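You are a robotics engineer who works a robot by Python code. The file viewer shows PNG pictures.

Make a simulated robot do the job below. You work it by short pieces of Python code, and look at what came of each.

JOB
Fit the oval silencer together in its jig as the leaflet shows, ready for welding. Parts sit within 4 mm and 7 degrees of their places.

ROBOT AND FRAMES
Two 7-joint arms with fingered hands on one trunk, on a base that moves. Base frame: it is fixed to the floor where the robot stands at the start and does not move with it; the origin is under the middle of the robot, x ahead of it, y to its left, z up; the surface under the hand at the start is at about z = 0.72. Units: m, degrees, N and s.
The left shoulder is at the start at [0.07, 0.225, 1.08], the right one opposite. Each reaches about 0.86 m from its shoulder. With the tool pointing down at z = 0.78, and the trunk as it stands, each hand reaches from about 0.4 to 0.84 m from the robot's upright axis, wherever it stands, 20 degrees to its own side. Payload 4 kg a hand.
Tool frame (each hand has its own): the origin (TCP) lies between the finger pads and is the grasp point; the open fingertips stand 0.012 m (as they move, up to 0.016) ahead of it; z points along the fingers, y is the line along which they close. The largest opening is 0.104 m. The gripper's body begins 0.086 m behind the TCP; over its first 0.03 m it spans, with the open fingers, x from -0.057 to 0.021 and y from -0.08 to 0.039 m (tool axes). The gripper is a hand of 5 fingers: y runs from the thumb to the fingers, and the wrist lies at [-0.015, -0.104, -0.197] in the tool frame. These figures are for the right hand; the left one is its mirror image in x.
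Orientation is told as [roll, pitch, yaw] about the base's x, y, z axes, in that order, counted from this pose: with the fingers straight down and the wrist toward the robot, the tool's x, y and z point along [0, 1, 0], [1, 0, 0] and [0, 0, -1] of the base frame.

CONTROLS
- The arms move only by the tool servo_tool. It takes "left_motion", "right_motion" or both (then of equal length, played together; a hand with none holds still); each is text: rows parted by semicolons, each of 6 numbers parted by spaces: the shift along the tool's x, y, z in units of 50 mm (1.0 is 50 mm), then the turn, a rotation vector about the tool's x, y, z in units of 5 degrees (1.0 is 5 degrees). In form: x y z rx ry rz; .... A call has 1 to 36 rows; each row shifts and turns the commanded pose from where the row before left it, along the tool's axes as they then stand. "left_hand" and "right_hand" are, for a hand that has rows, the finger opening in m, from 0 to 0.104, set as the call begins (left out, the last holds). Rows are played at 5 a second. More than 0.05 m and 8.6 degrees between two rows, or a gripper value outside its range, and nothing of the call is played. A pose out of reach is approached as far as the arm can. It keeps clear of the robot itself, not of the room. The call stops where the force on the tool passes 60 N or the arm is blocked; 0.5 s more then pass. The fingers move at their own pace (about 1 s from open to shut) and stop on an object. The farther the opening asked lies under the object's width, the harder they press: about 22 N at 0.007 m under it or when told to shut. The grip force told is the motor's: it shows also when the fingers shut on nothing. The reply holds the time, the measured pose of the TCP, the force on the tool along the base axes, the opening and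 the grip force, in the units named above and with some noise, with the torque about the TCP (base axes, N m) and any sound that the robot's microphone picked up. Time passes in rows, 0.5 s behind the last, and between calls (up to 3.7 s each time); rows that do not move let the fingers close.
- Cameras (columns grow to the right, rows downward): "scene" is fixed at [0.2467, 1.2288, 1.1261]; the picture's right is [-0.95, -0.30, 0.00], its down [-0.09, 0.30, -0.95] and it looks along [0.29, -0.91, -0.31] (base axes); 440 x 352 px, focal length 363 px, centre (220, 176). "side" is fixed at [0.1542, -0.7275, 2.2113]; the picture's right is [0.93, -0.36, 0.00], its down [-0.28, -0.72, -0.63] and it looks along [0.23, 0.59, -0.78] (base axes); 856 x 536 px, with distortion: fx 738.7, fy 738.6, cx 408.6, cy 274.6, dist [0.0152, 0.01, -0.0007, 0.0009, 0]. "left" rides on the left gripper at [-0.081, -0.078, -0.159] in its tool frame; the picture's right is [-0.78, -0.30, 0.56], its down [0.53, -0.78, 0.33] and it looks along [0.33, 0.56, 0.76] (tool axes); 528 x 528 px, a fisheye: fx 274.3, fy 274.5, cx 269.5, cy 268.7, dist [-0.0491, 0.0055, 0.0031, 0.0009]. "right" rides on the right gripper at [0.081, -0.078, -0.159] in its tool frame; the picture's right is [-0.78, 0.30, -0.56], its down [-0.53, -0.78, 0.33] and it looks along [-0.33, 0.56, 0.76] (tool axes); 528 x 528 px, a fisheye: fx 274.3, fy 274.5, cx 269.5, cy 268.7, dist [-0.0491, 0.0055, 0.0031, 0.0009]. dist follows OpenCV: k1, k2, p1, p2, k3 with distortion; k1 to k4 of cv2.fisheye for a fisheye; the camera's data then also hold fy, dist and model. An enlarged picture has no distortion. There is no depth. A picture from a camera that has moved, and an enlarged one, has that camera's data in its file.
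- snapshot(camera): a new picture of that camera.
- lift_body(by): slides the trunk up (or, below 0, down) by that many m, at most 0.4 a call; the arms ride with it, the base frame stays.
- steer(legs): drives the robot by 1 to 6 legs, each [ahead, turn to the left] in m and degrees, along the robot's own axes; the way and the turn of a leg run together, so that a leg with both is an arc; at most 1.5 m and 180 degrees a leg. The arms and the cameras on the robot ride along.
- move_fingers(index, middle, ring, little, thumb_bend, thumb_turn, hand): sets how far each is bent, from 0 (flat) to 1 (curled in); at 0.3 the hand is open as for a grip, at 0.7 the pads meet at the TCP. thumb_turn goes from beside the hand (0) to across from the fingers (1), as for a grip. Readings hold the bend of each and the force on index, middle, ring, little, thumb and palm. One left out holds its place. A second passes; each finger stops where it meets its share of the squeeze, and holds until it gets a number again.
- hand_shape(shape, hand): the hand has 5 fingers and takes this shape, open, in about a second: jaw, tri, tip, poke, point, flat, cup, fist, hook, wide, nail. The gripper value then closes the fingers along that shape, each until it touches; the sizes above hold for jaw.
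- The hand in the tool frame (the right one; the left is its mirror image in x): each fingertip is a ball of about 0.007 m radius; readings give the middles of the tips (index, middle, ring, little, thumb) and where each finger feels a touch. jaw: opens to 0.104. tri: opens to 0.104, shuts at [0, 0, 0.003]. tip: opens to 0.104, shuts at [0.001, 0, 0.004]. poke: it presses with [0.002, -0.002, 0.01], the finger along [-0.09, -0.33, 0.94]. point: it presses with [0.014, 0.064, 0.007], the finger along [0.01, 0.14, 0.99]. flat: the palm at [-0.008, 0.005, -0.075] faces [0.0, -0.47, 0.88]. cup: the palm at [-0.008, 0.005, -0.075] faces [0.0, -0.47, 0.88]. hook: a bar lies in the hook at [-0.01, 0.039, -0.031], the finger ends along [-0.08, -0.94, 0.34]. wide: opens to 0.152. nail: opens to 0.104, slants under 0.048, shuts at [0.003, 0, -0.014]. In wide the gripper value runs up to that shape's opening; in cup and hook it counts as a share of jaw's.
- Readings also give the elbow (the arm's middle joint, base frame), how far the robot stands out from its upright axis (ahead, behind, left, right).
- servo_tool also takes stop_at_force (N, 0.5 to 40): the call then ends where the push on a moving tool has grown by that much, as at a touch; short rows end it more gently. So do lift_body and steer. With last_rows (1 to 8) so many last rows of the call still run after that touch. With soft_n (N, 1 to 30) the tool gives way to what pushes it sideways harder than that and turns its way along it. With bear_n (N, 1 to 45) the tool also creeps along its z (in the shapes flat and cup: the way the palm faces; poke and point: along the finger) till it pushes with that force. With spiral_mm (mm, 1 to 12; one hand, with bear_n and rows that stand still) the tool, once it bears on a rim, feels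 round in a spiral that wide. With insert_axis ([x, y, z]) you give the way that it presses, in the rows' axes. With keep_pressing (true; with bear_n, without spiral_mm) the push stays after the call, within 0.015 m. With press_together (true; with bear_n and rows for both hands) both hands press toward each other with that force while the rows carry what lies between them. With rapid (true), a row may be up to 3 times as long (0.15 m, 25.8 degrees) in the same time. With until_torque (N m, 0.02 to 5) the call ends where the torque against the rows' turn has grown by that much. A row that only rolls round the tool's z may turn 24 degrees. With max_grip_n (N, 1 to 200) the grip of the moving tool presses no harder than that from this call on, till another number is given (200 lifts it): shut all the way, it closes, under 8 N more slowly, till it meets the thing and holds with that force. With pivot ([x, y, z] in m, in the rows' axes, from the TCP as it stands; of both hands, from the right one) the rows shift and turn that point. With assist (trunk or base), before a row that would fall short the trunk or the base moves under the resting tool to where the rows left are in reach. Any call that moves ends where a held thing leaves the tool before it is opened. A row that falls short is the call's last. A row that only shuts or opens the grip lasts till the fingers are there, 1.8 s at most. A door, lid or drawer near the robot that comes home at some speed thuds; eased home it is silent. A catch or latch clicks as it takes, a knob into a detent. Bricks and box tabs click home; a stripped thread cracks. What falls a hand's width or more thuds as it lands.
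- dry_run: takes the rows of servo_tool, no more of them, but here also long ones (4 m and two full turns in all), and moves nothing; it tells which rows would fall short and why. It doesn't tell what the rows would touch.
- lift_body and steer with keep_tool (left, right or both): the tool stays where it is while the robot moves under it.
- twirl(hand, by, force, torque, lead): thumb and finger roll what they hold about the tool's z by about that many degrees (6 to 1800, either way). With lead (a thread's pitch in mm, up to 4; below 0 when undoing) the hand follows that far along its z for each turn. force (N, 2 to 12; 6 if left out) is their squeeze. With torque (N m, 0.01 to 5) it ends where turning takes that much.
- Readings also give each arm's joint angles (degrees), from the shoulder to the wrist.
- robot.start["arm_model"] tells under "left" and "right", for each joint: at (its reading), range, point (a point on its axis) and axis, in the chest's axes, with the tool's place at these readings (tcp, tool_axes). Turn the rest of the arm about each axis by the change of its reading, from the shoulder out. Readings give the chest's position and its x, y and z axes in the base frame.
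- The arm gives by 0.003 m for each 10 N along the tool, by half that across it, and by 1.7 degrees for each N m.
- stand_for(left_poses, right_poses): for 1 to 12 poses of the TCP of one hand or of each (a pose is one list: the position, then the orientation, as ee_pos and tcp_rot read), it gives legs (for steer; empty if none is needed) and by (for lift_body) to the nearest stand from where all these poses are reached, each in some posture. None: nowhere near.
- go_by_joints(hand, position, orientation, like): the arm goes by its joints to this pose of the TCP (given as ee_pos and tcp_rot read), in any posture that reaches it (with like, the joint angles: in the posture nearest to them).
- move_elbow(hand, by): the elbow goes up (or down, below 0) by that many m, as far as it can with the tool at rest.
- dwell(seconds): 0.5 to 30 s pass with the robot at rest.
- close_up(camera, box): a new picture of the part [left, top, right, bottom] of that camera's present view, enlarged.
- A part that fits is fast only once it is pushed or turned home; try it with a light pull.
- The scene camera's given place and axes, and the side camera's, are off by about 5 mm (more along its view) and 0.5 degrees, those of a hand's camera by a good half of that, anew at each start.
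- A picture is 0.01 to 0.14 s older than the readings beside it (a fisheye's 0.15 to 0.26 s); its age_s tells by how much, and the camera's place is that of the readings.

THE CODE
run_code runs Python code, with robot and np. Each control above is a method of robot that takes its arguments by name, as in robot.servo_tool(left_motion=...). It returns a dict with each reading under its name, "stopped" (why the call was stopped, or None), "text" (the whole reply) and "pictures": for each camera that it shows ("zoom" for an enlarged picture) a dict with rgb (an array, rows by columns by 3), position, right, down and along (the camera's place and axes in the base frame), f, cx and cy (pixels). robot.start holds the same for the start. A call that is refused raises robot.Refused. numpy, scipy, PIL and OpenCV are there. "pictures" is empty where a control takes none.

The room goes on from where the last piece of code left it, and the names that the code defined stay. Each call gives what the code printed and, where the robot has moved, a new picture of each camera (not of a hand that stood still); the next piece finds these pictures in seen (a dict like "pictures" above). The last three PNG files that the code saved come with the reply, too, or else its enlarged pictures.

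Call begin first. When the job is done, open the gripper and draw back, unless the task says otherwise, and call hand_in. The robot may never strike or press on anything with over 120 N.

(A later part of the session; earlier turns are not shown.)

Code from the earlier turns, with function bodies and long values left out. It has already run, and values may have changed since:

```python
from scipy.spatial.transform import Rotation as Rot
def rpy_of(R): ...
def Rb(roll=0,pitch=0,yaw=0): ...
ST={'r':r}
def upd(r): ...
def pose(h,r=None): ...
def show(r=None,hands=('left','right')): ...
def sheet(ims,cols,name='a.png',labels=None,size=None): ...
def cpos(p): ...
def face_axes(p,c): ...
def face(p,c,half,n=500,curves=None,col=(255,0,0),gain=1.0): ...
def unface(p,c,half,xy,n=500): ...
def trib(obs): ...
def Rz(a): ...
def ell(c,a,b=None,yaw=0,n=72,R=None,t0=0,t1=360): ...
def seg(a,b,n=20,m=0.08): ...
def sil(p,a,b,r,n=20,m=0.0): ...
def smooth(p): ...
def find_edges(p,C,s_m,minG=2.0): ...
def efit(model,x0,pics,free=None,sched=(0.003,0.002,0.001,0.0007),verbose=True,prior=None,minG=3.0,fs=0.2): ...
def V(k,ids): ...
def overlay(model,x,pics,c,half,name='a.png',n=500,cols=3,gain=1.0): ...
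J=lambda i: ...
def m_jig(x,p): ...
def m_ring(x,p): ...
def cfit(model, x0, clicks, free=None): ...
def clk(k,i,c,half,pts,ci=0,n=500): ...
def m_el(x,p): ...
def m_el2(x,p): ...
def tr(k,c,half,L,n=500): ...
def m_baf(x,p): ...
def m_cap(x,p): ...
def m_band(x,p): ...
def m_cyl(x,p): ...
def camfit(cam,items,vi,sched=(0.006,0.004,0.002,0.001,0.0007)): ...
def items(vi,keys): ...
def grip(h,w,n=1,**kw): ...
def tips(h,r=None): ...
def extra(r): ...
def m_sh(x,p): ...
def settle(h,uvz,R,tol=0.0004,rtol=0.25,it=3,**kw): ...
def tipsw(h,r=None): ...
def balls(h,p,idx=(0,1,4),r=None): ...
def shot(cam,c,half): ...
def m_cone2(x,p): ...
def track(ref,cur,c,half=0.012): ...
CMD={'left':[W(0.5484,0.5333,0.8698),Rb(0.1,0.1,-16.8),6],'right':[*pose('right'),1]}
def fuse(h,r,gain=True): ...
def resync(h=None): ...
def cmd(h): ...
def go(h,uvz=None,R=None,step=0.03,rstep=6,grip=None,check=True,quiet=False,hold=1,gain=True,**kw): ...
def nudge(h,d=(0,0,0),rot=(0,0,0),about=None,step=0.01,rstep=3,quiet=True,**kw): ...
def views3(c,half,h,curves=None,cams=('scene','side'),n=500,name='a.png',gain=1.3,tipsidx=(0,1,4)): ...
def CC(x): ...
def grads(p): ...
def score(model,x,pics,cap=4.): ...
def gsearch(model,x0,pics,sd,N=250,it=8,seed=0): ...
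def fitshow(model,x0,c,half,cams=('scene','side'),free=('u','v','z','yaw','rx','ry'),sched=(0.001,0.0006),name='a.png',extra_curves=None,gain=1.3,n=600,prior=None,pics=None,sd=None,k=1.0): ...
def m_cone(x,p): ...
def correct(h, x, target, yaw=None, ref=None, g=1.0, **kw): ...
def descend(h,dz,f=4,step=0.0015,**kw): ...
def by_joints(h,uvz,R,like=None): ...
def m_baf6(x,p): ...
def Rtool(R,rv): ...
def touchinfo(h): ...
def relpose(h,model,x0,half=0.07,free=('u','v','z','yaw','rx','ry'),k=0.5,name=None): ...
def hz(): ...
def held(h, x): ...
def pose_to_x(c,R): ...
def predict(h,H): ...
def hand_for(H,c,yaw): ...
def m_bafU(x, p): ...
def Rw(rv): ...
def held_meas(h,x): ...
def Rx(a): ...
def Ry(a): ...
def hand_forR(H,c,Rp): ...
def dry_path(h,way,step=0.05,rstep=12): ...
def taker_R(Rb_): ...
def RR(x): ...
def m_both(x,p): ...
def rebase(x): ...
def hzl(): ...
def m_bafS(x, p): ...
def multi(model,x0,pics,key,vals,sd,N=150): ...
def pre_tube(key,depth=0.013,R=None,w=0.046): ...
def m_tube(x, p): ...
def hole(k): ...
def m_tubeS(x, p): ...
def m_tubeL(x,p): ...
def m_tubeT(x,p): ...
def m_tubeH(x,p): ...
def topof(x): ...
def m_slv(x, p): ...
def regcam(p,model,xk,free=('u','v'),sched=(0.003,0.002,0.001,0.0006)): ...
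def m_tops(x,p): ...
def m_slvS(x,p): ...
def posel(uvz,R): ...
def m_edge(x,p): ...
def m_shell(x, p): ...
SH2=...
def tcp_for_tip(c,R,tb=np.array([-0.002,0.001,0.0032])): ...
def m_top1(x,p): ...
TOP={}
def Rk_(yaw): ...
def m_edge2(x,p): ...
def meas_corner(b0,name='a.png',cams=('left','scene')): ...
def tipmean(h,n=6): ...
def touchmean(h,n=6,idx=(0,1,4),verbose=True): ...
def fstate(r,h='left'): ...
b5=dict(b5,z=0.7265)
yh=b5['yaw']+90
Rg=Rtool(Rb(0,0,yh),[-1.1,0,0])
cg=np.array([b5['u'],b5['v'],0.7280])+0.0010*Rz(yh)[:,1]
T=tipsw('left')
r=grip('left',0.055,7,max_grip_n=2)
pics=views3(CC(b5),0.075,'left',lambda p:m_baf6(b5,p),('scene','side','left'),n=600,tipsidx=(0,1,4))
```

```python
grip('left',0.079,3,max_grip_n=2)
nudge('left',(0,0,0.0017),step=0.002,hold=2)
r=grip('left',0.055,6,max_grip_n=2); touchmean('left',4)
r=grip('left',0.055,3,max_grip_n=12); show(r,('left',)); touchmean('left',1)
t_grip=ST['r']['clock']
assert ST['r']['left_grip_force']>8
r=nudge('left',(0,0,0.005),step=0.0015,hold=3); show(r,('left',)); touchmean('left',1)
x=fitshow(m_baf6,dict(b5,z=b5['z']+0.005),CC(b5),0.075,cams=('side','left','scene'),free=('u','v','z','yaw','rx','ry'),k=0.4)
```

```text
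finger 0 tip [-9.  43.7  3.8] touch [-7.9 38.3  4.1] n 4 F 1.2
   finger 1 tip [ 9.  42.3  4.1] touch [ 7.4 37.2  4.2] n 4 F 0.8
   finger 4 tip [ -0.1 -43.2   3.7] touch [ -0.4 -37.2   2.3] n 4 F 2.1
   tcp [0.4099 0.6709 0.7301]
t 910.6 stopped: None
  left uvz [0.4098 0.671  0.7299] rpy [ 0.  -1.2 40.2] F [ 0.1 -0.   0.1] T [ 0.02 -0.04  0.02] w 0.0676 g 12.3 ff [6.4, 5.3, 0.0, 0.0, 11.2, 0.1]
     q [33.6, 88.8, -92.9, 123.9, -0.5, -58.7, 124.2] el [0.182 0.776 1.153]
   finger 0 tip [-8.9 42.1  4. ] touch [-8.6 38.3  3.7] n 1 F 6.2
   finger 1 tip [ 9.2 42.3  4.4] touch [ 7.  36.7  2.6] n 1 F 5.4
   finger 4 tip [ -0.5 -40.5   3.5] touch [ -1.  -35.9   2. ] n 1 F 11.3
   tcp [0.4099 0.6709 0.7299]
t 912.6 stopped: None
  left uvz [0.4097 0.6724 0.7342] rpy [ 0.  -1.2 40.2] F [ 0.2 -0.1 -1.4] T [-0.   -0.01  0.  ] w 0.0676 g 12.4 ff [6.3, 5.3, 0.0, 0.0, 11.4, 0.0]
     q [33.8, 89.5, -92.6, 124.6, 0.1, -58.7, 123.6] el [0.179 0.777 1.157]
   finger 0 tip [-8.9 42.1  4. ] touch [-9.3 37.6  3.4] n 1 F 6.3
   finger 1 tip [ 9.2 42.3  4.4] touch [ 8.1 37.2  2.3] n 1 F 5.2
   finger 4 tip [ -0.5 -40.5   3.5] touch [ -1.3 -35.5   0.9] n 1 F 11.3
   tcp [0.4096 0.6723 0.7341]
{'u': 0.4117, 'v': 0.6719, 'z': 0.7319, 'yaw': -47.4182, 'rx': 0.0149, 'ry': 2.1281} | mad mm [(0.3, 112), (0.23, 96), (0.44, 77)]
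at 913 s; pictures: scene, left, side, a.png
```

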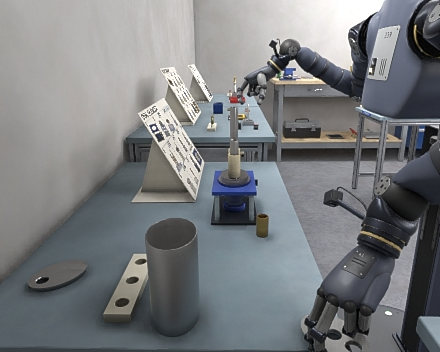

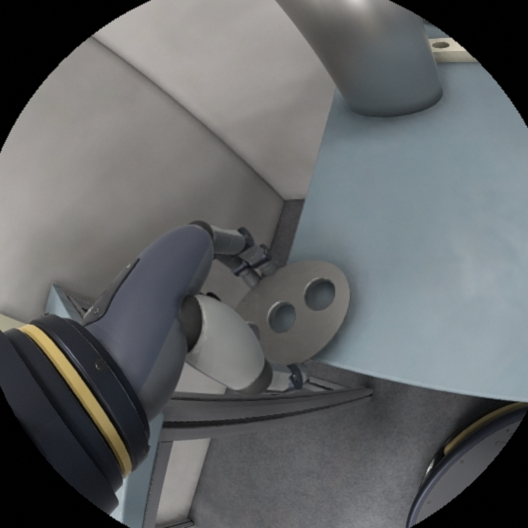

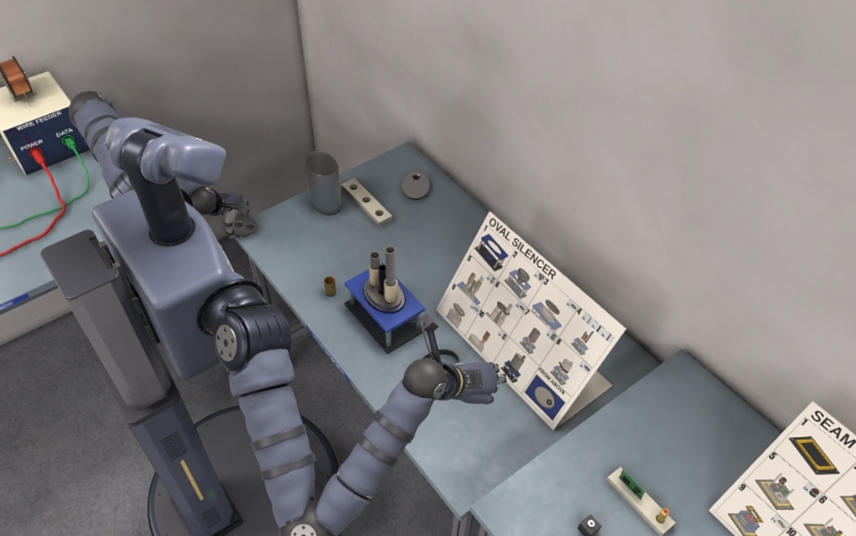

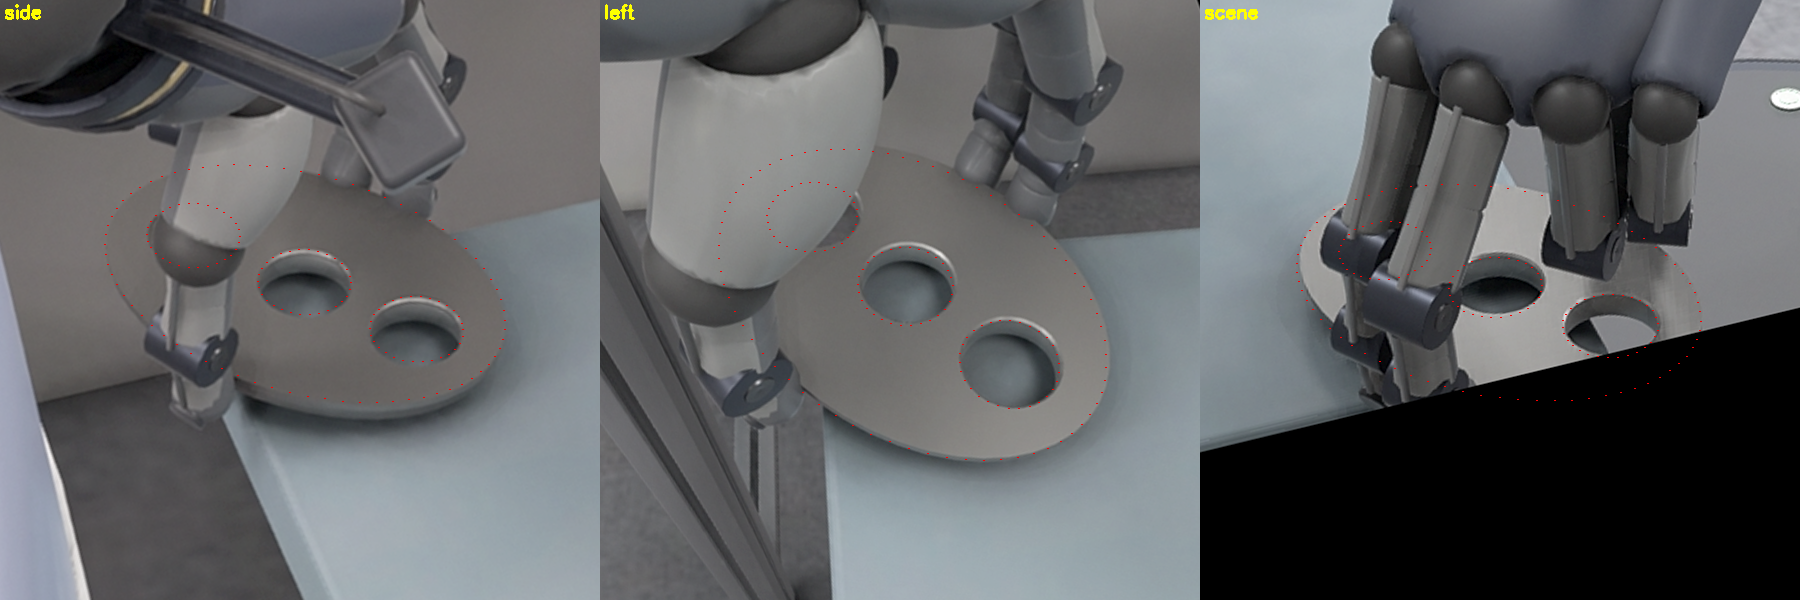

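```python
H=held('left',x)
nudge('left',(0,0,0.006),step=0.003,hold=0,max_grip_n=6)
z=cmd('left')[0][2]
r=go('left',(0.47,0.60,z),Rtool(Rb(0,0,30),[-1.1,0,0]),step=0.012,rstep=3,hold=0,gain=False,quiet=True)
r=go('left',(0.545,0.46,z+0.02),Rtool(Rb(0,0,0),[-1.1,0,0]),step=0.014,rstep=3,hold=2,gain=False)
touchmean('left',1)
xp=predict('left',H); x0=dict(x,**{k:xp[k] for k in('u','v','z','yaw','rx','ry')}); print({k:round(float(x0[k]),4) for k in('u','v','z','yaw','rx','ry')})
x=fitshow(m_bafS,x0,CC(x0),0.075,cams=('side','scene','left'),free=('u','v','z','yaw','rx','ry'),k=0.8)
print('since grip',ST['r']['clock']-t_grip)
```

```text
t 918.8 stopped: None
  left uvz [0.5466 0.4609 0.7614] rpy [-0.3 -1.2  0.2] F [-0.4 -0.6 -1.1] T [-0.02  0.03  0.01] w 0.0699 g 5.3 ff [3.9, 3.1, 0.0, 0.0, 6.8, 0.0]
     q [52.3, 62.8, -91.8, 121.3, 14.6, -59.0, 83.6] el [0.301 0.729 1.071]
   finger 0 tip [-8.5 42.1  3.8] touch [-7.3 37.1  3.8] n 1 F 4.0
   finger 1 tip [ 9.2 42.3  4.4] touch [ 7.7 37.1  3.7] n 1 F 3.1
   finger 4 tip [  1.5 -42.8   3.1] touch [  0.2 -37.7   1.9] n 1 F 6.8
   tcp [0.5463 0.4609 0.7613]
{'u': 0.5466, 'v': 0.4587, 'z': 0.7579, 'yaw': -87.7235, 'rx': 1.4008, 'ry': 1.6255}
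{'u': 0.5447, 'v': 0.4583, 'z': 0.7587, 'yaw': -88.5136, 'rx': 1.2179, 'ry': 1.3717} | mad mm [(0.25, 138), (0.18, 175), (0.5, 77)]
since grip 8.199999999999932
at 919 s; pictures: scene, left, side, a.png
```

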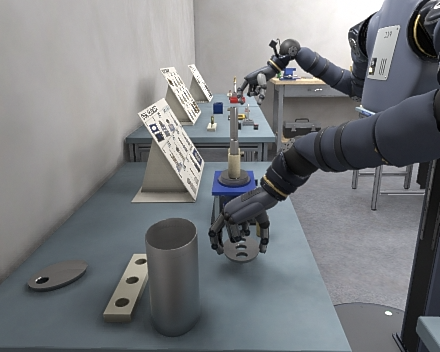

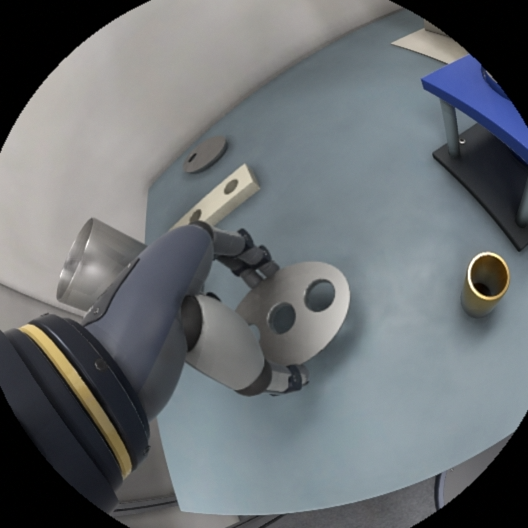

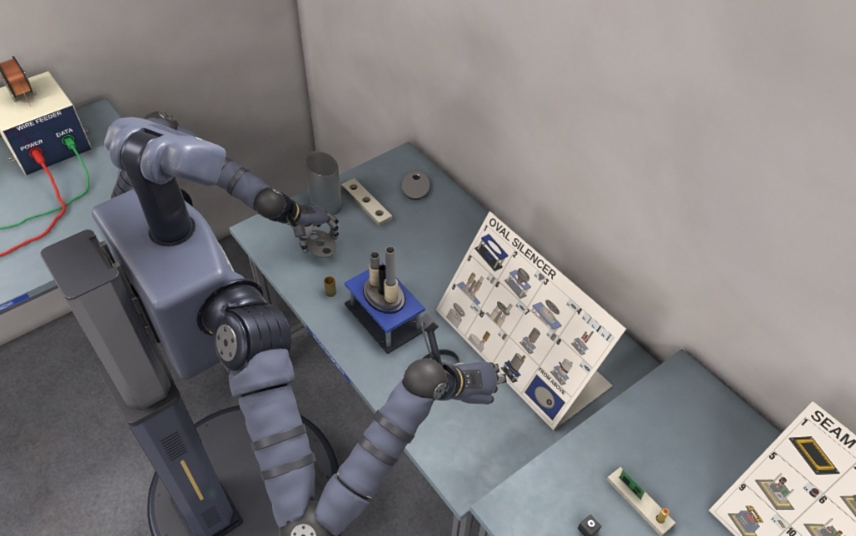

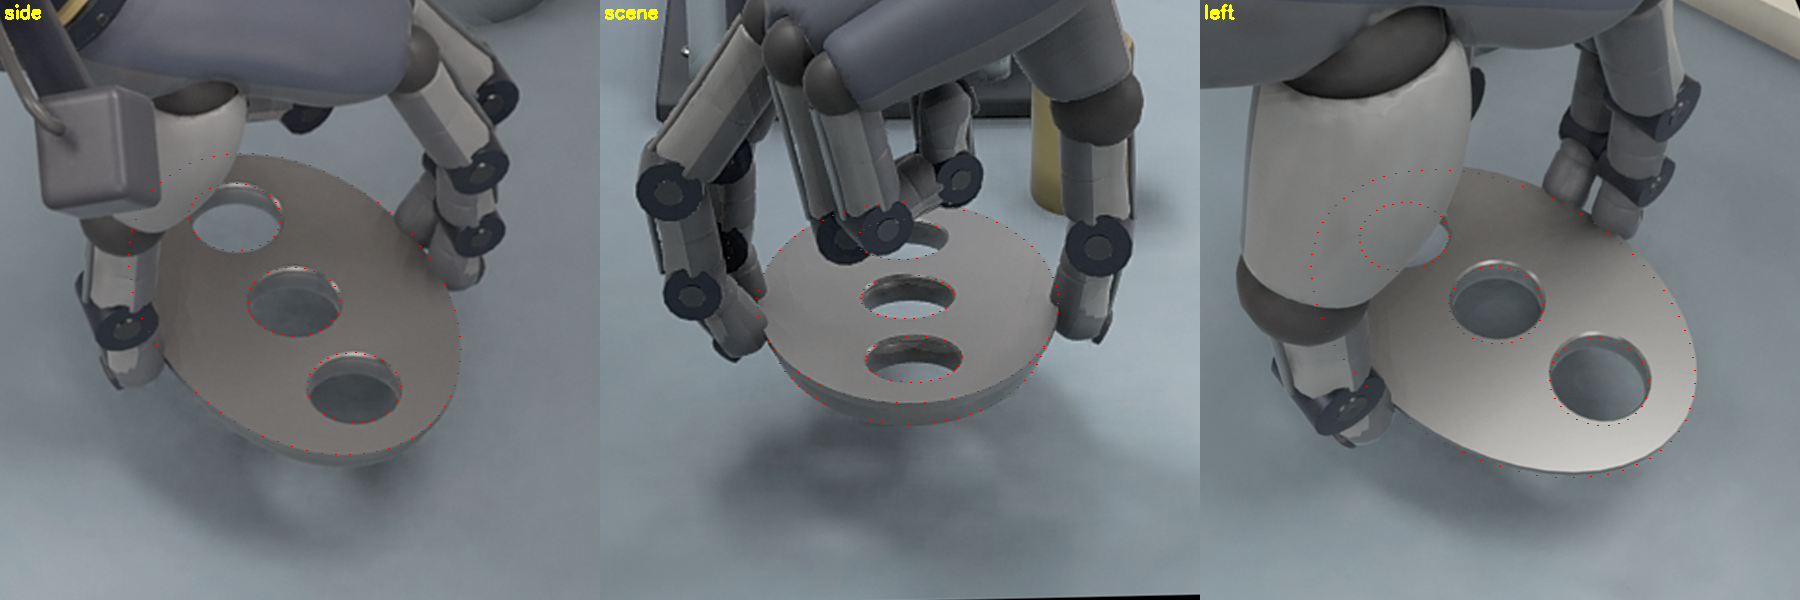

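```python
H=held('left',x)
r=upd(robot.lift_body(by=0.12)); extra(r)
CMD['left'][0]=CMD['left'][0]+[0,0,0.12]; resync('right'); print(pose('left')[0]-CMD['left'][0])
YAWT=-89.55; TL=CC(TOP['long'])
def baf_target(zc,rx=0,ry=0,anchor=None):
    xx=dict(u=0,v=0,z=0,yaw=YAWT,rx=rx,ry=ry); R=RR(xx); a=TL[:2] if anchor is None else anchor
    c=np.array([a[0],a[1],zc])-(0.032*R[:,0]-0.0037*R[:,2])*[1,1,0]
    return c,R
cT,RT=baf_target(1.018); pt,Rt=hand_forR(H,cT,RT); print(pt,rpy_of(Rt))
way=[((0.555,0.34,1.01),Rt),((0.558,0.26,pt[2]+0.004),Rt),(pt,Rt)]
print(dry_path('left',way))
for i,(p_,R_) in enumerate(way): r=go('left',p_,R_,step=0.018,hold=0 if i<2 else 2,quiet=i<2,check=False)
touchmean('left',1)
xp=predict('left',H); x0=dict(x,**{k:xp[k] for k in('u','v','z','yaw','rx','ry')}); print({k:round(float(x0[k]),4) for k in('u','v','z','yaw','rx','ry')})
x=fitshow(m_bafS,x0,CC(x0),0.07,cams=('side','scene'),free=('u','v','z','yaw','rx','ry'),k=0.6,n=800,extra_curves=lambda p:m_top1(TOP['long'],p))
print('since grip',ST['r']['clock']-t_grip)
```

```text
[ 0.0003  0.0008 -0.0013]
[0.5583 0.1826 1.0206] [-1.2189 -2.4713 14.5016]
(8, 'every row is in reach')
t 926.7 stopped: None
  left uvz [0.5595 0.1823 1.0221] rpy [-1.3 -2.4 -1.1] F [ 0.4  0.4 -1.1] T [ 0.02  0.   -0.01] w 0.0702 g 5.7 ff [3.4, 3.3, 0.0, 0.0, 6.6, 0.0]
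     q [68.7, 15.2, -85.2, 115.0, 31.0, -99.1, 91.1] el [0.472 0.511 1.178]
   finger 0 tip [-9.1 41.5  4.8] touch [-7.8 36.9  3.6] n 1 F 3.4
   finger 1 tip [ 9.2 42.3  4.4] touch [ 8.2 36.2  4.1] n 1 F 3.2
   finger 4 tip [  1.  -42.5   2.5] touch [ -0.1 -37.    2. ] n 1 F 6.5
   tcp [0.5598 0.1827 1.0218]
{'u': 0.5582, 'v': 0.1808, 'z': 1.0182, 'yaw': -89.5631, 'rx': -0.01, 'ry': 0.0091}
{'u': 0.5593, 'v': 0.1806, 'z': 1.0187, 'yaw': -90.4411, 'rx': 1.0197, 'ry': 0.5766} | mad mm [(0.18, 135), (0.21, 181)]
since grip 16.100000000000023
at 927 s; pictures: scene, right, left, side, a.png
```

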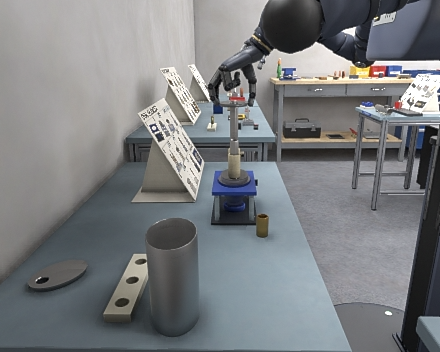

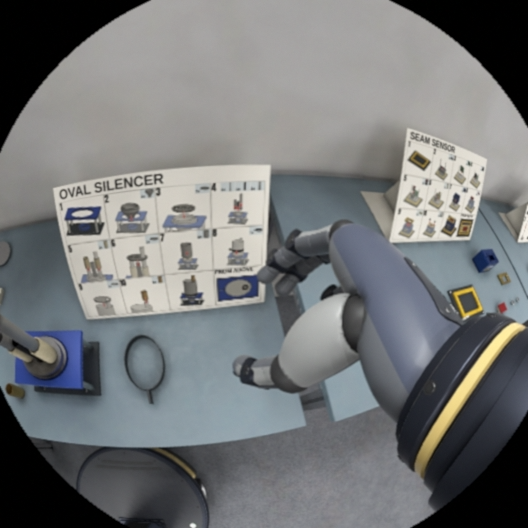

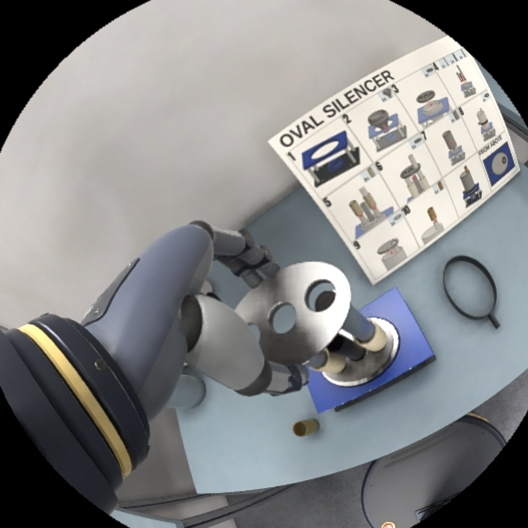

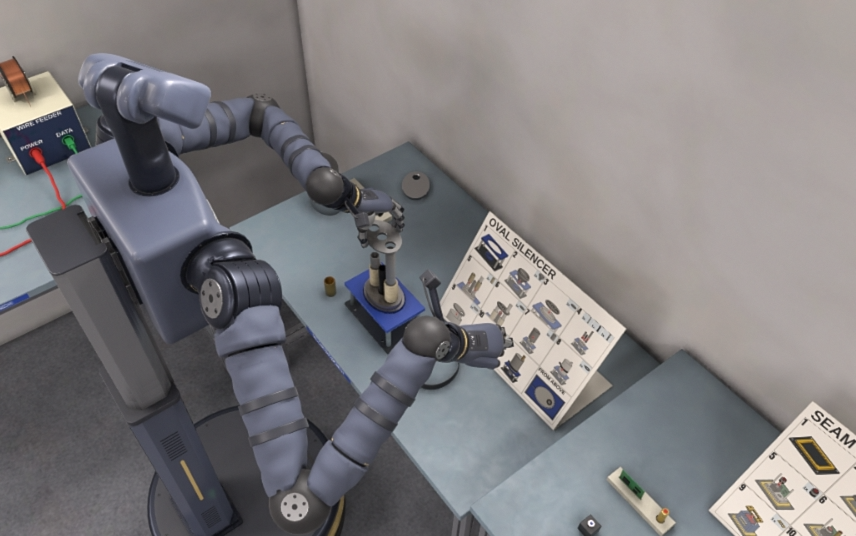

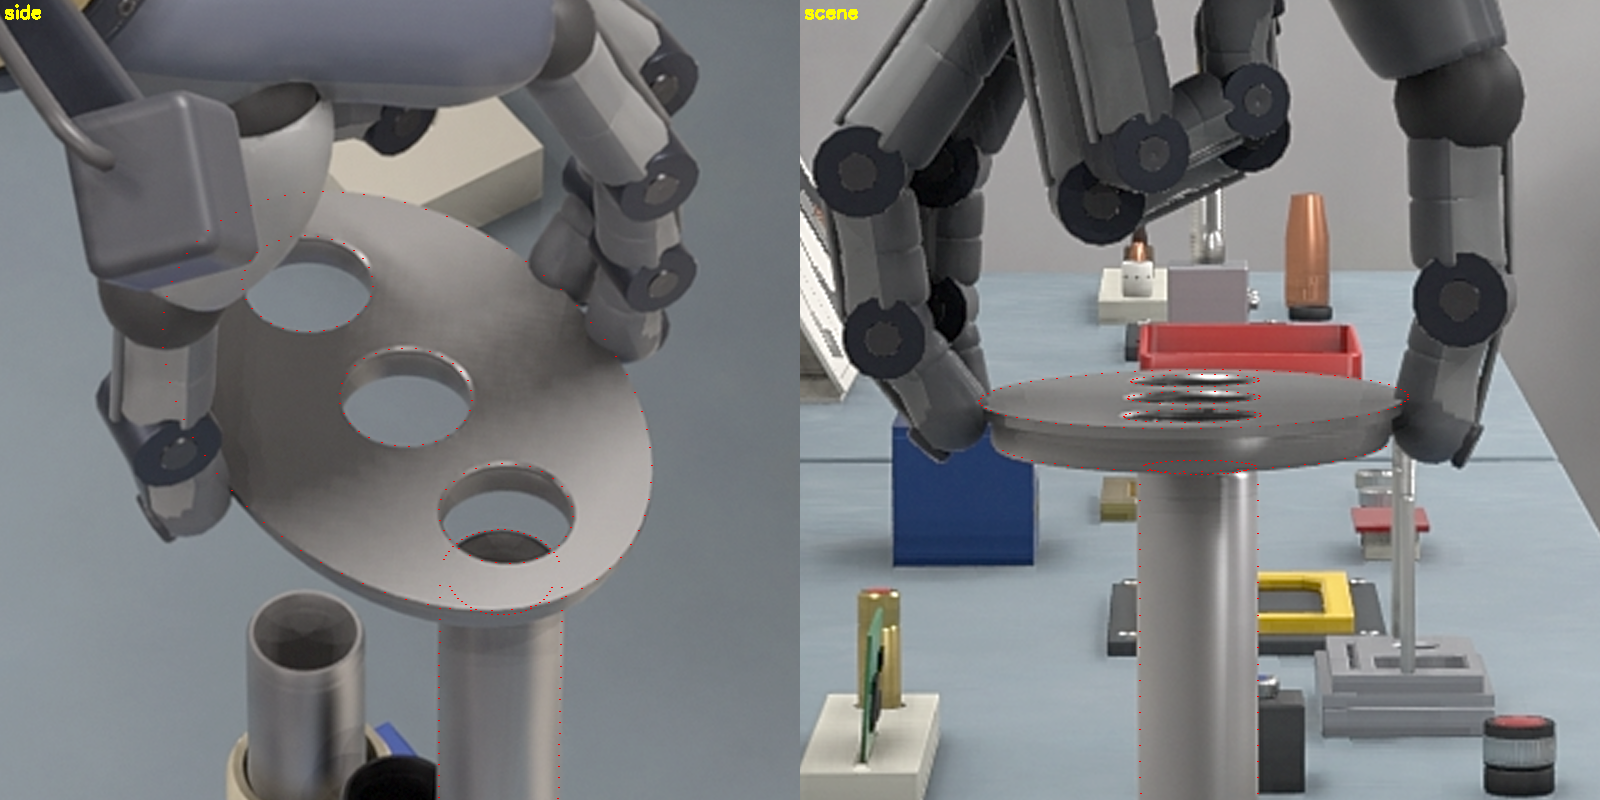

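```python
def correctR(h,x,cT,RT,**kw):
    rot=np.degrees(Rot.from_matrix(RT@RR(x).T).as_rotvec()); d=np.array(cT)-CC(x)
    print('correct d mm',np.round(d*1000,1),'rot',np.round(rot,2))
    return nudge(h,d,rot,about=CC(x),**kw)
cT,RT=baf_target(1.0125)
correctR('left',x,cT,RT,step=0.004,hold=1)
x0=dict(x,u=cT[0],v=cT[1],z=cT[2],yaw=YAWT,rx=0,ry=0)
x=fitshow(m_bafS,x0,CC(x0),0.07,cams=('side','scene'),free=('u','v','z','yaw','rx','ry'),k=0.3,n=800,extra_curves=lambda p:m_top1(TOP['long'],p))
hb=CC(x)+0.032*RR(x)[:,0]-0.0074*RR(x)[:,2]; print('hole bottom - tube top',(hb-TL)*1000)
```

```text
correct d mm [-1.2  0.3 -6.2] rot [-1.02 -0.58  0.89]
{'u': 0.5578, 'v': 0.1812, 'z': 1.0127, 'yaw': -89.3391, 'rx': 0.1967, 'ry': -0.1625} | mad mm [(0.17, 137), (0.23, 175)]
hole bottom - tube top [-0.1387  0.3262  2.8702]
at 928 s; pictures: scene, left, side, a.png
```

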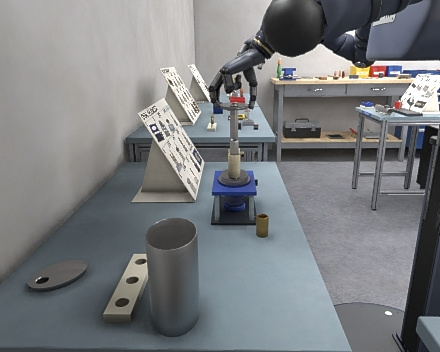

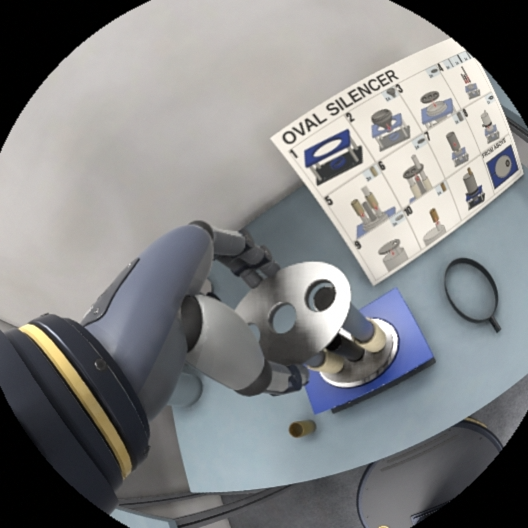

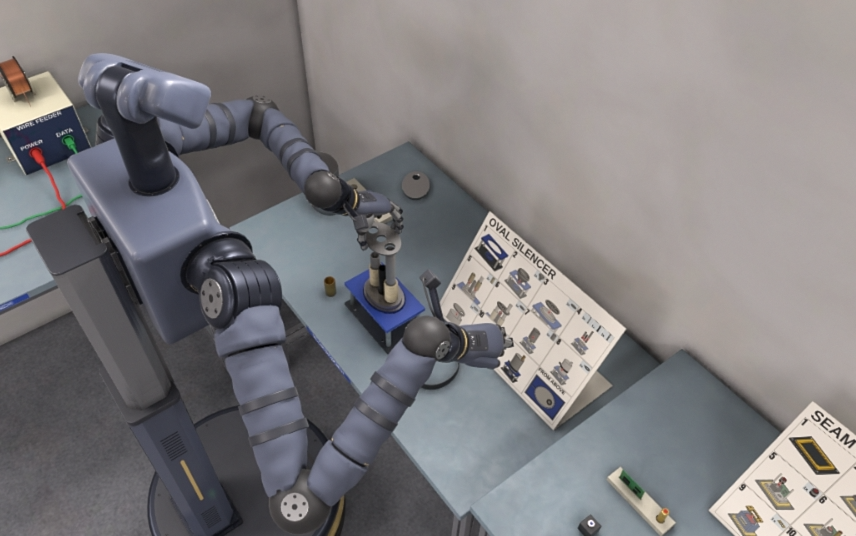

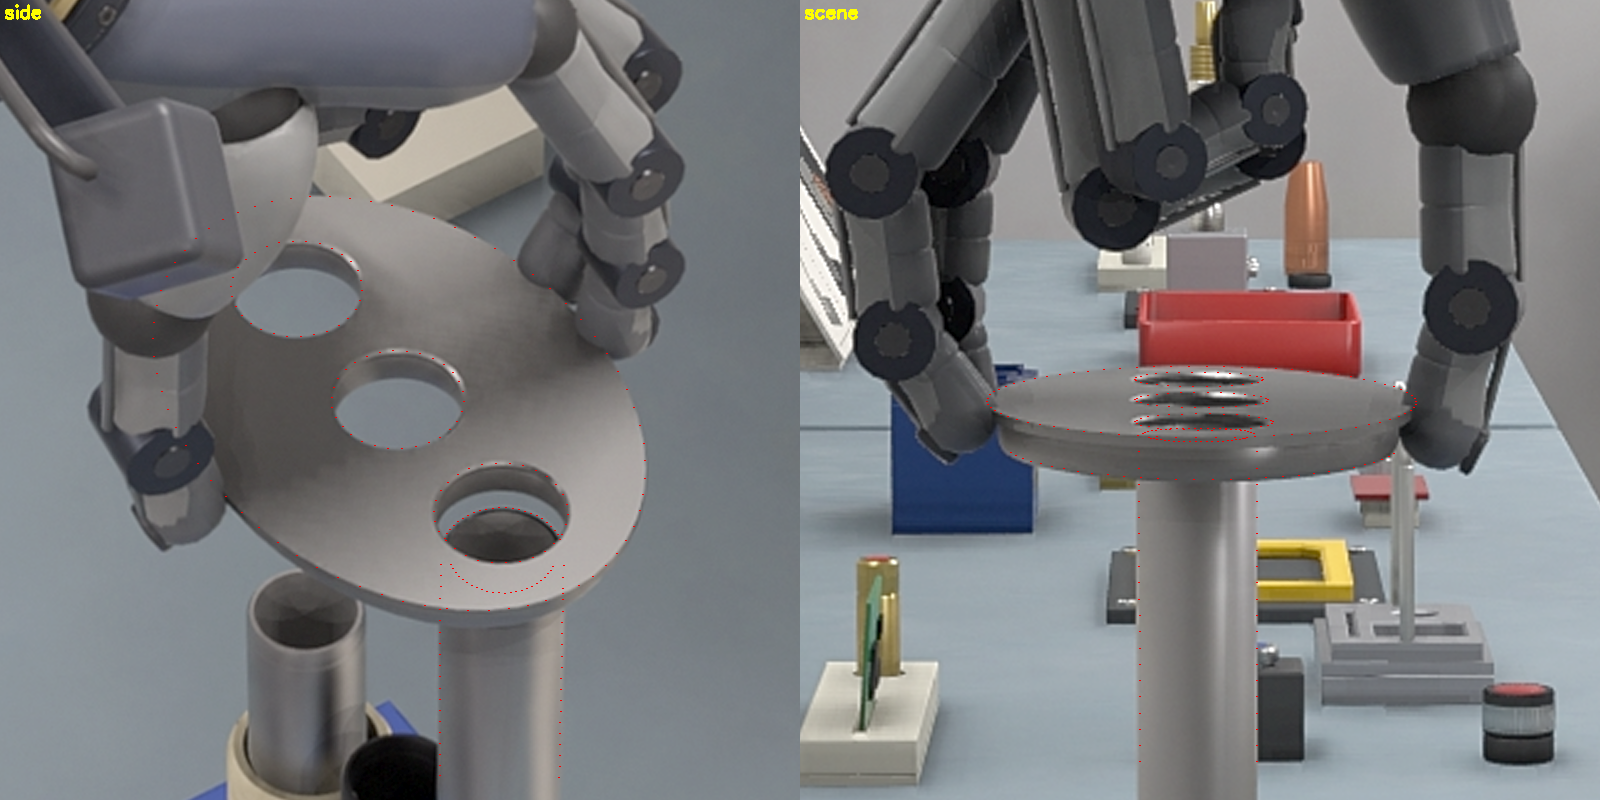

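```python
r=nudge('left',(0.0001,-0.0003,-0.011),step=0.002,hold=0,stop_at_force=1.5); show(r,('left',))
if not r['stopped']:
    r=nudge('left',(0,-0.0005,-0.065),step=0.005,hold=2,stop_at_force=1.5); show(r,('left',))
touchinfo('left')
x0=dict(x,v=x['v']-0.0008,z=x['z']-0.076)
x=fitshow(m_bafS,x0,CC(x0)+[0,0,0.01],0.075,cams=('side','scene','left'),free=('u','v','z','yaw','rx','ry'),k=0.3,n=650,extra_curves=lambda p:m_top1(TOP['short'],p)) if False else None
pics=[shot(c_,CC(x0),0.085) for c_ in('side','scene','left')]
x=fitshow(m_bafS,x0,CC(x0),0.07,pics=pics[:2],free=('u','v','z','yaw','rx','ry'),k=0.3,n=800,extra_curves=lambda p:m_top1(TOP['short'],p))
def holeerr(x):
    for k_,n_ in((-1,'short'),(0,'black'),(1,'long')):
        hb=CC(x)+k_*0.032*RR(x)[:,0]-0.0074*RR(x)[:,2]; print(n_,np.round((hb-CC(TOP[n_]))*1000,1))
holeerr(x); print('since grip',ST['r']['clock']-t_grip)
```

```text
t 929.5 stopped: None
  left uvz [0.5582 0.1834 1.0048] rpy [-1.9 -3.3 -0.2] F [-0.4  0.3 -1.9] T [-0.01 -0.02  0.01] w 0.0672 g 5.8 ff [3.5, 2.6, 0.0, 0.0, 6.3, 0.0]
     q [66.7, 15.4, -86.9, 114.7, 27.6, -98.0, 92.8] el [0.467 0.514 1.166]
t 933.0 stopped: None
  left uvz [0.5585 0.1832 0.9385] rpy [-1.9 -3.3 -0.2] F [ 0.5  0.2 -1.2] T [0.01 0.02 0.02] w 0.0696 g 5.9 ff [3.5, 2.8, 0.1, 0.0, 6.1, 0.0]
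     q [61.1, 15.8, -92.4, 109.7, 20.2, -91.3, 94.7] el [0.448 0.516 1.14 ]
     idx c [-9.1 42.5  4. ] touch-c [ 1.3 -5.6  0.6] F 3.5
     mid c [ 9.2 42.3  4.4] touch-c [-1.2 -5.7 -0.3] F 2.8
     thb c [  0.2 -41.9   2.4] touch-c [-0.7  5.4 -2.4] F 6.1
{'u': 0.5574, 'v': 0.18, 'z': 0.9365, 'yaw': -89.1209, 'rx': 1.3407, 'ry': -0.3576} | mad mm [(0.15, 110), (0.17, 178)]
short [-0.9  0.4  4. ]
black [-0.3 -0.3 17.5]
long [ -0.4  -0.6 -73.9]
since grip 21.899999999999977
at 933 s; pictures: scene, left, side, a.png
```

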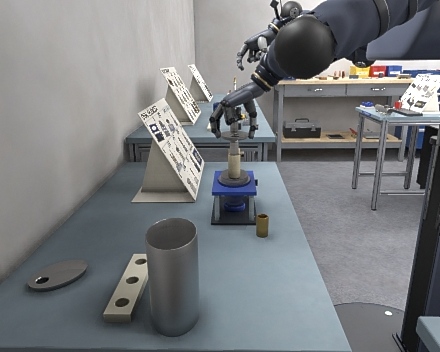

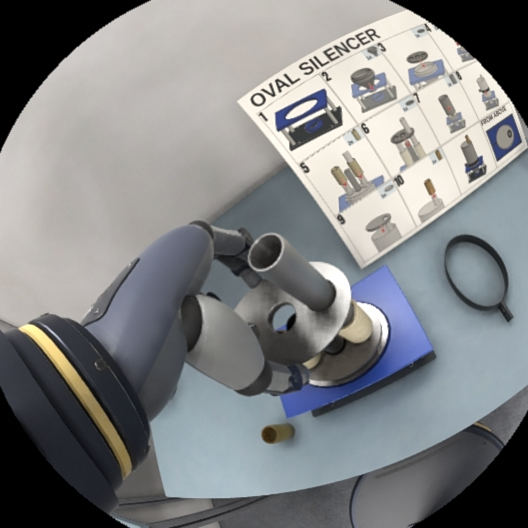

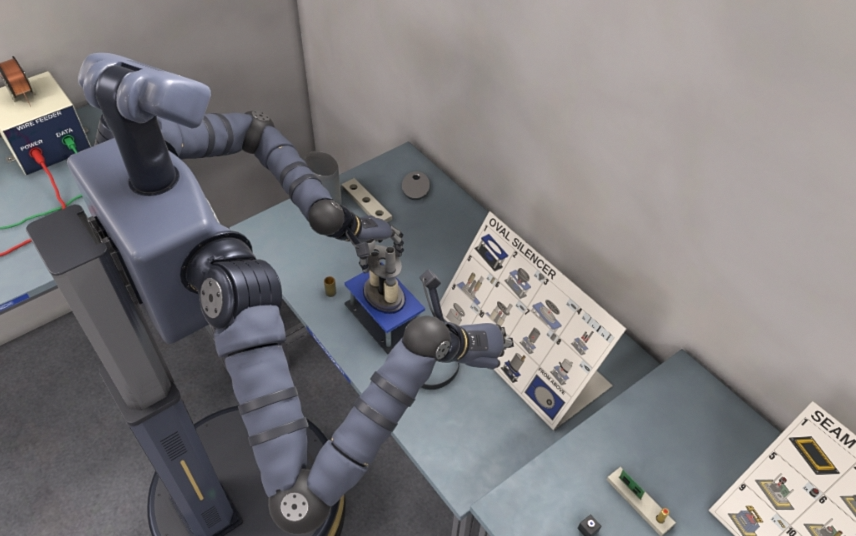

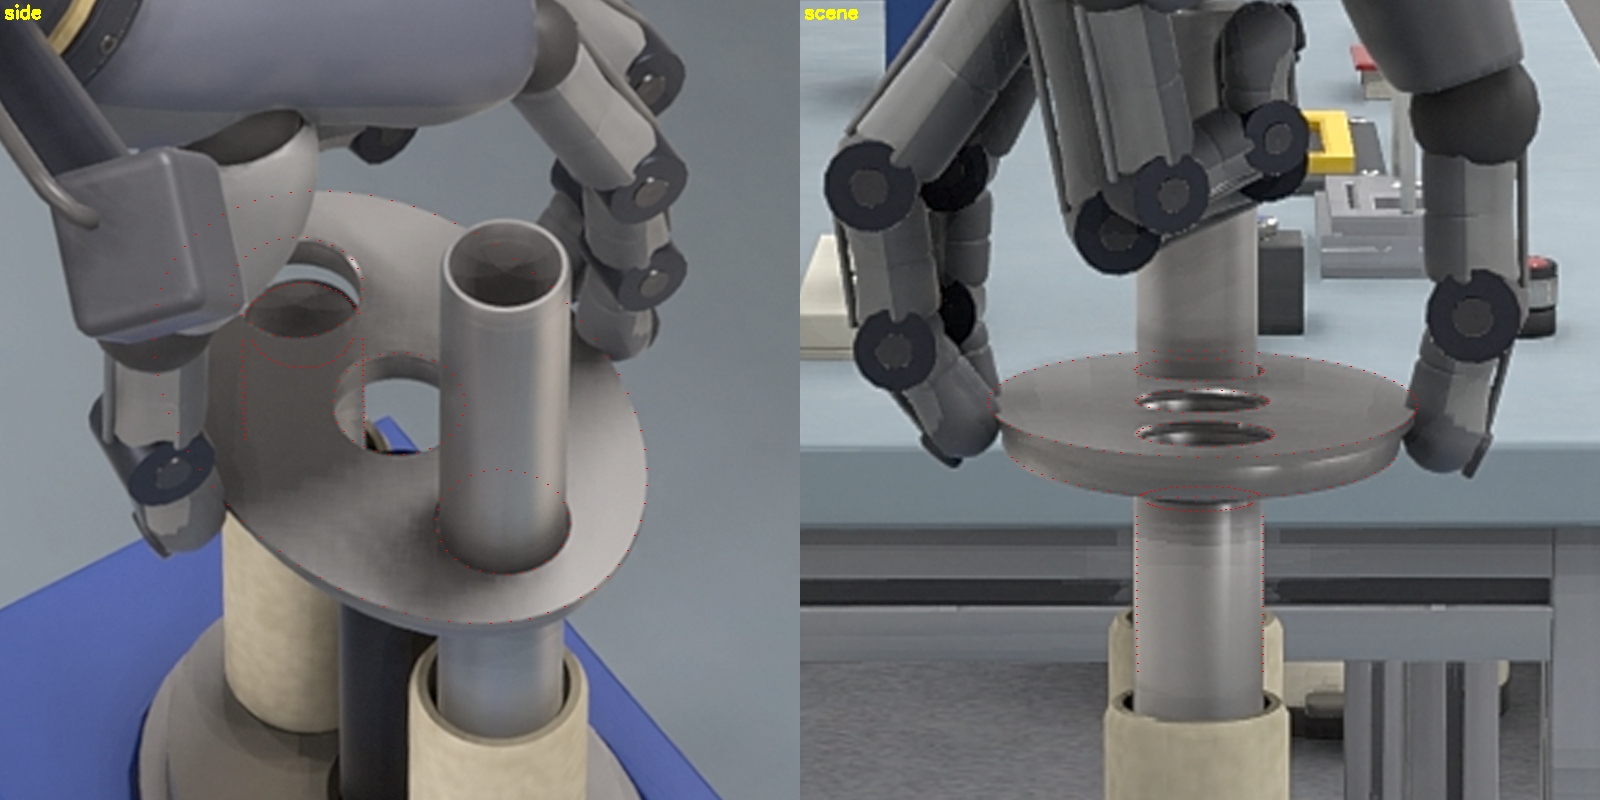

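```python
nudge('left',(0.0005,0,0),rot=(-1.1,0.3,-0.45),about=CC(x),hold=0)
z0=cmd('left')[0][2]
r=nudge('left',(0,0,-0.026),step=0.002,hold=1,stop_at_force=1.5); show(r,('left',)); print(z0-cmd('left')[0][2])
x0=dict(x,u=0.5579,z=x['z']-(z0-cmd('left')[0][2]),rx=0.3,ry=0,yaw=YAWT)
pics=[shot(c_,CC(x0)+[0,0,0.03],0.1) for c_ in('side','scene','left')]
x=efit(m_bafS,x0,pics[:2],free=['u','v','z','yaw','rx','ry'],sched=(0.001,0.0006))
sheet([face(p,CC(x0)+[0,0,0.03],0.08,650,m_bafS(x,p),gain=1.3) for p in pics],3,'a.png'); holeerr(x)
```

```text
t 936.8 stopped: None
  left uvz [0.5583 0.183  0.9129] rpy [-3.4 -2.8 -0.3] F [ 0.5 -0.4 -0.7] T [ 0.01 -0.01  0.02] w 0.0696 g 6.0 ff [3.4, 2.8, 0.0, 0.0, 6.2, 0.0]
     q [58.8, 16.5, -93.9, 107.3, 17.5, -86.7, 95.7] el [0.443 0.522 1.127]
0.026000000000000245
{'u': 0.5582, 'v': 0.1797, 'z': 0.9099, 'yaw': -89.7458, 'rx': 0.2627, 'ry': 0.0628} | mad mm [(0.13, 108), (0.23, 135)]
short [  0.2  -0.1 -23.2]
black [ 0.5 -0.7 -9.1]
long [  0.   -1.1 -99.9]
at 937 s; pictures: scene, left, side, a.png
```

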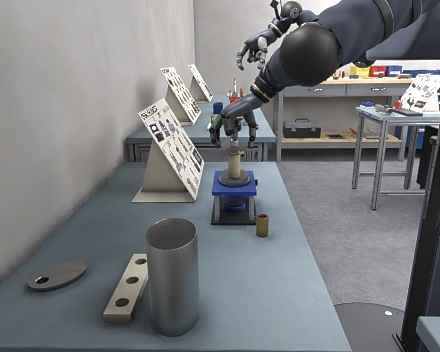

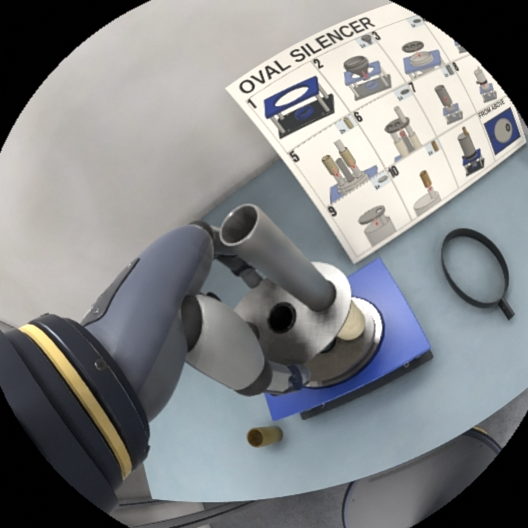

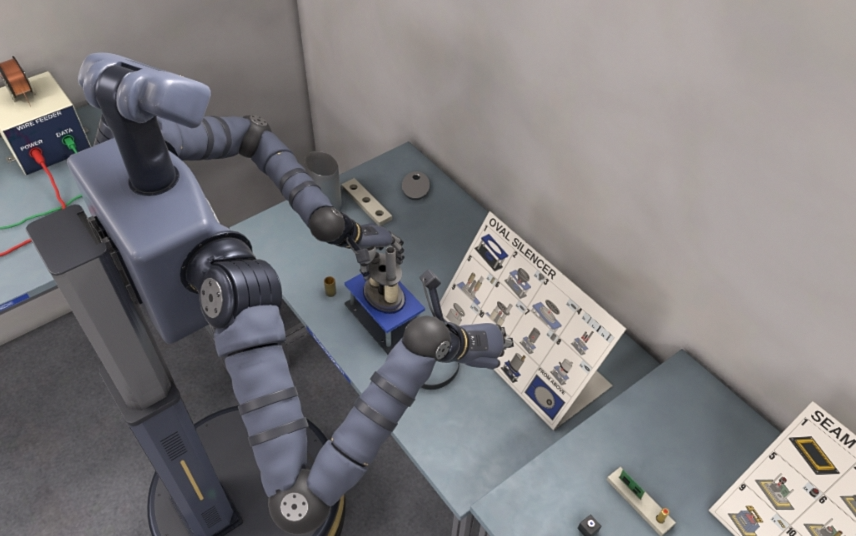

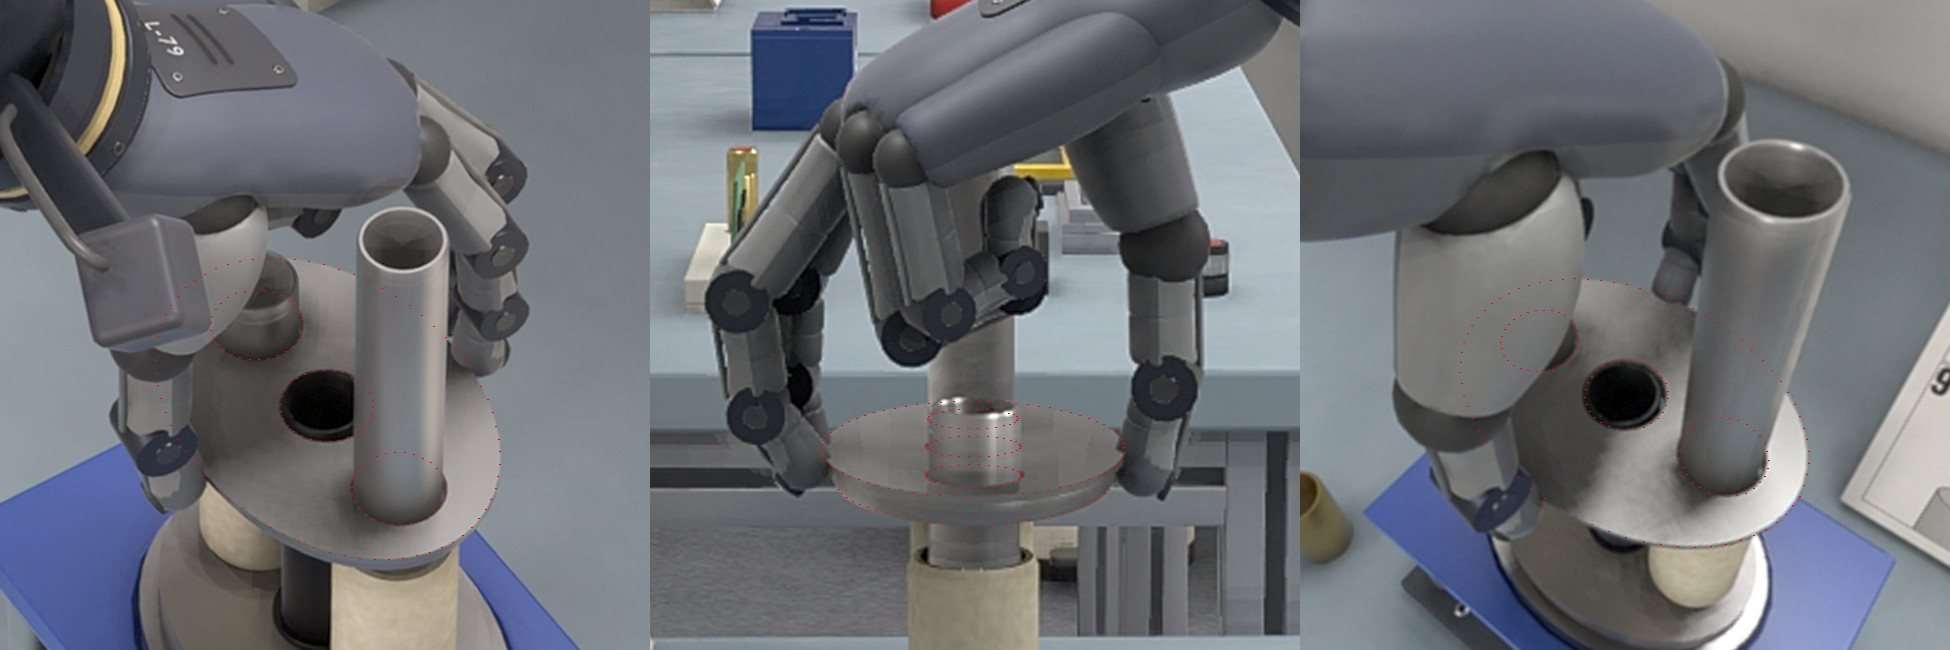

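```python
z0=cmd('left')[0][2]
r=nudge('left',(0,0.0004,-0.0135),step=0.0012,hold=0,stop_at_force=1.5); r=upd(robot.dwell(seconds=0.5)); show(r,('left',)); print(z0-cmd('left')[0][2]); touchinfo('left')
x0=dict(x,z=x['z']-(z0-cmd('left')[0][2]))
pics=[shot(c_,CC(x0)+[0,0,0.02],0.09) for c_ in('side','scene','left')]
x=efit(m_bafS,x0,pics[:2],free=['u','v','z','yaw','rx','ry'],sched=(0.0015,0.001,0.0006))
sheet([face(p,CC(x0)+[0,0,0.02],0.07,650,m_bafS(x,p),gain=1.3) for p in pics],3,'a.png')
```

```text
t 939.9 stopped: None
  left uvz [0.5586 0.1821 0.8993] rpy [-3.5 -2.8 -0.4] F [ 0.6  0.2 -0.2] T [-0.02 -0.04 -0.03] w 0.0696 g 5.7 ff [3.5, 2.9, 0.1, 0.0, 5.9, 0.1]
     q [58.4, 16.3, -95.5, 106.0, 16.6, -85.3, 96.9] el [0.444 0.519 1.127]
0.013500000000000179
     idx c [-9.1 42.5  4. ] touch-c [ 1.  -5.9  0.5] F 3.5
     mid c [ 9.2 42.3  4.4] touch-c [-1.2 -5.2  0.3] F 2.9
     thb c [  0.2 -41.9   2.4] touch-c [-0.4  5.3 -1.2] F 5.9
{'u': 0.5578, 'v': 0.1796, 'z': 0.898, 'yaw': -89.6806, 'rx': -0.1239, 'ry': -0.076} | mad mm [(0.18, 99), (0.24, 127)]
at 940 s; pictures: scene, left, side, a.png
```

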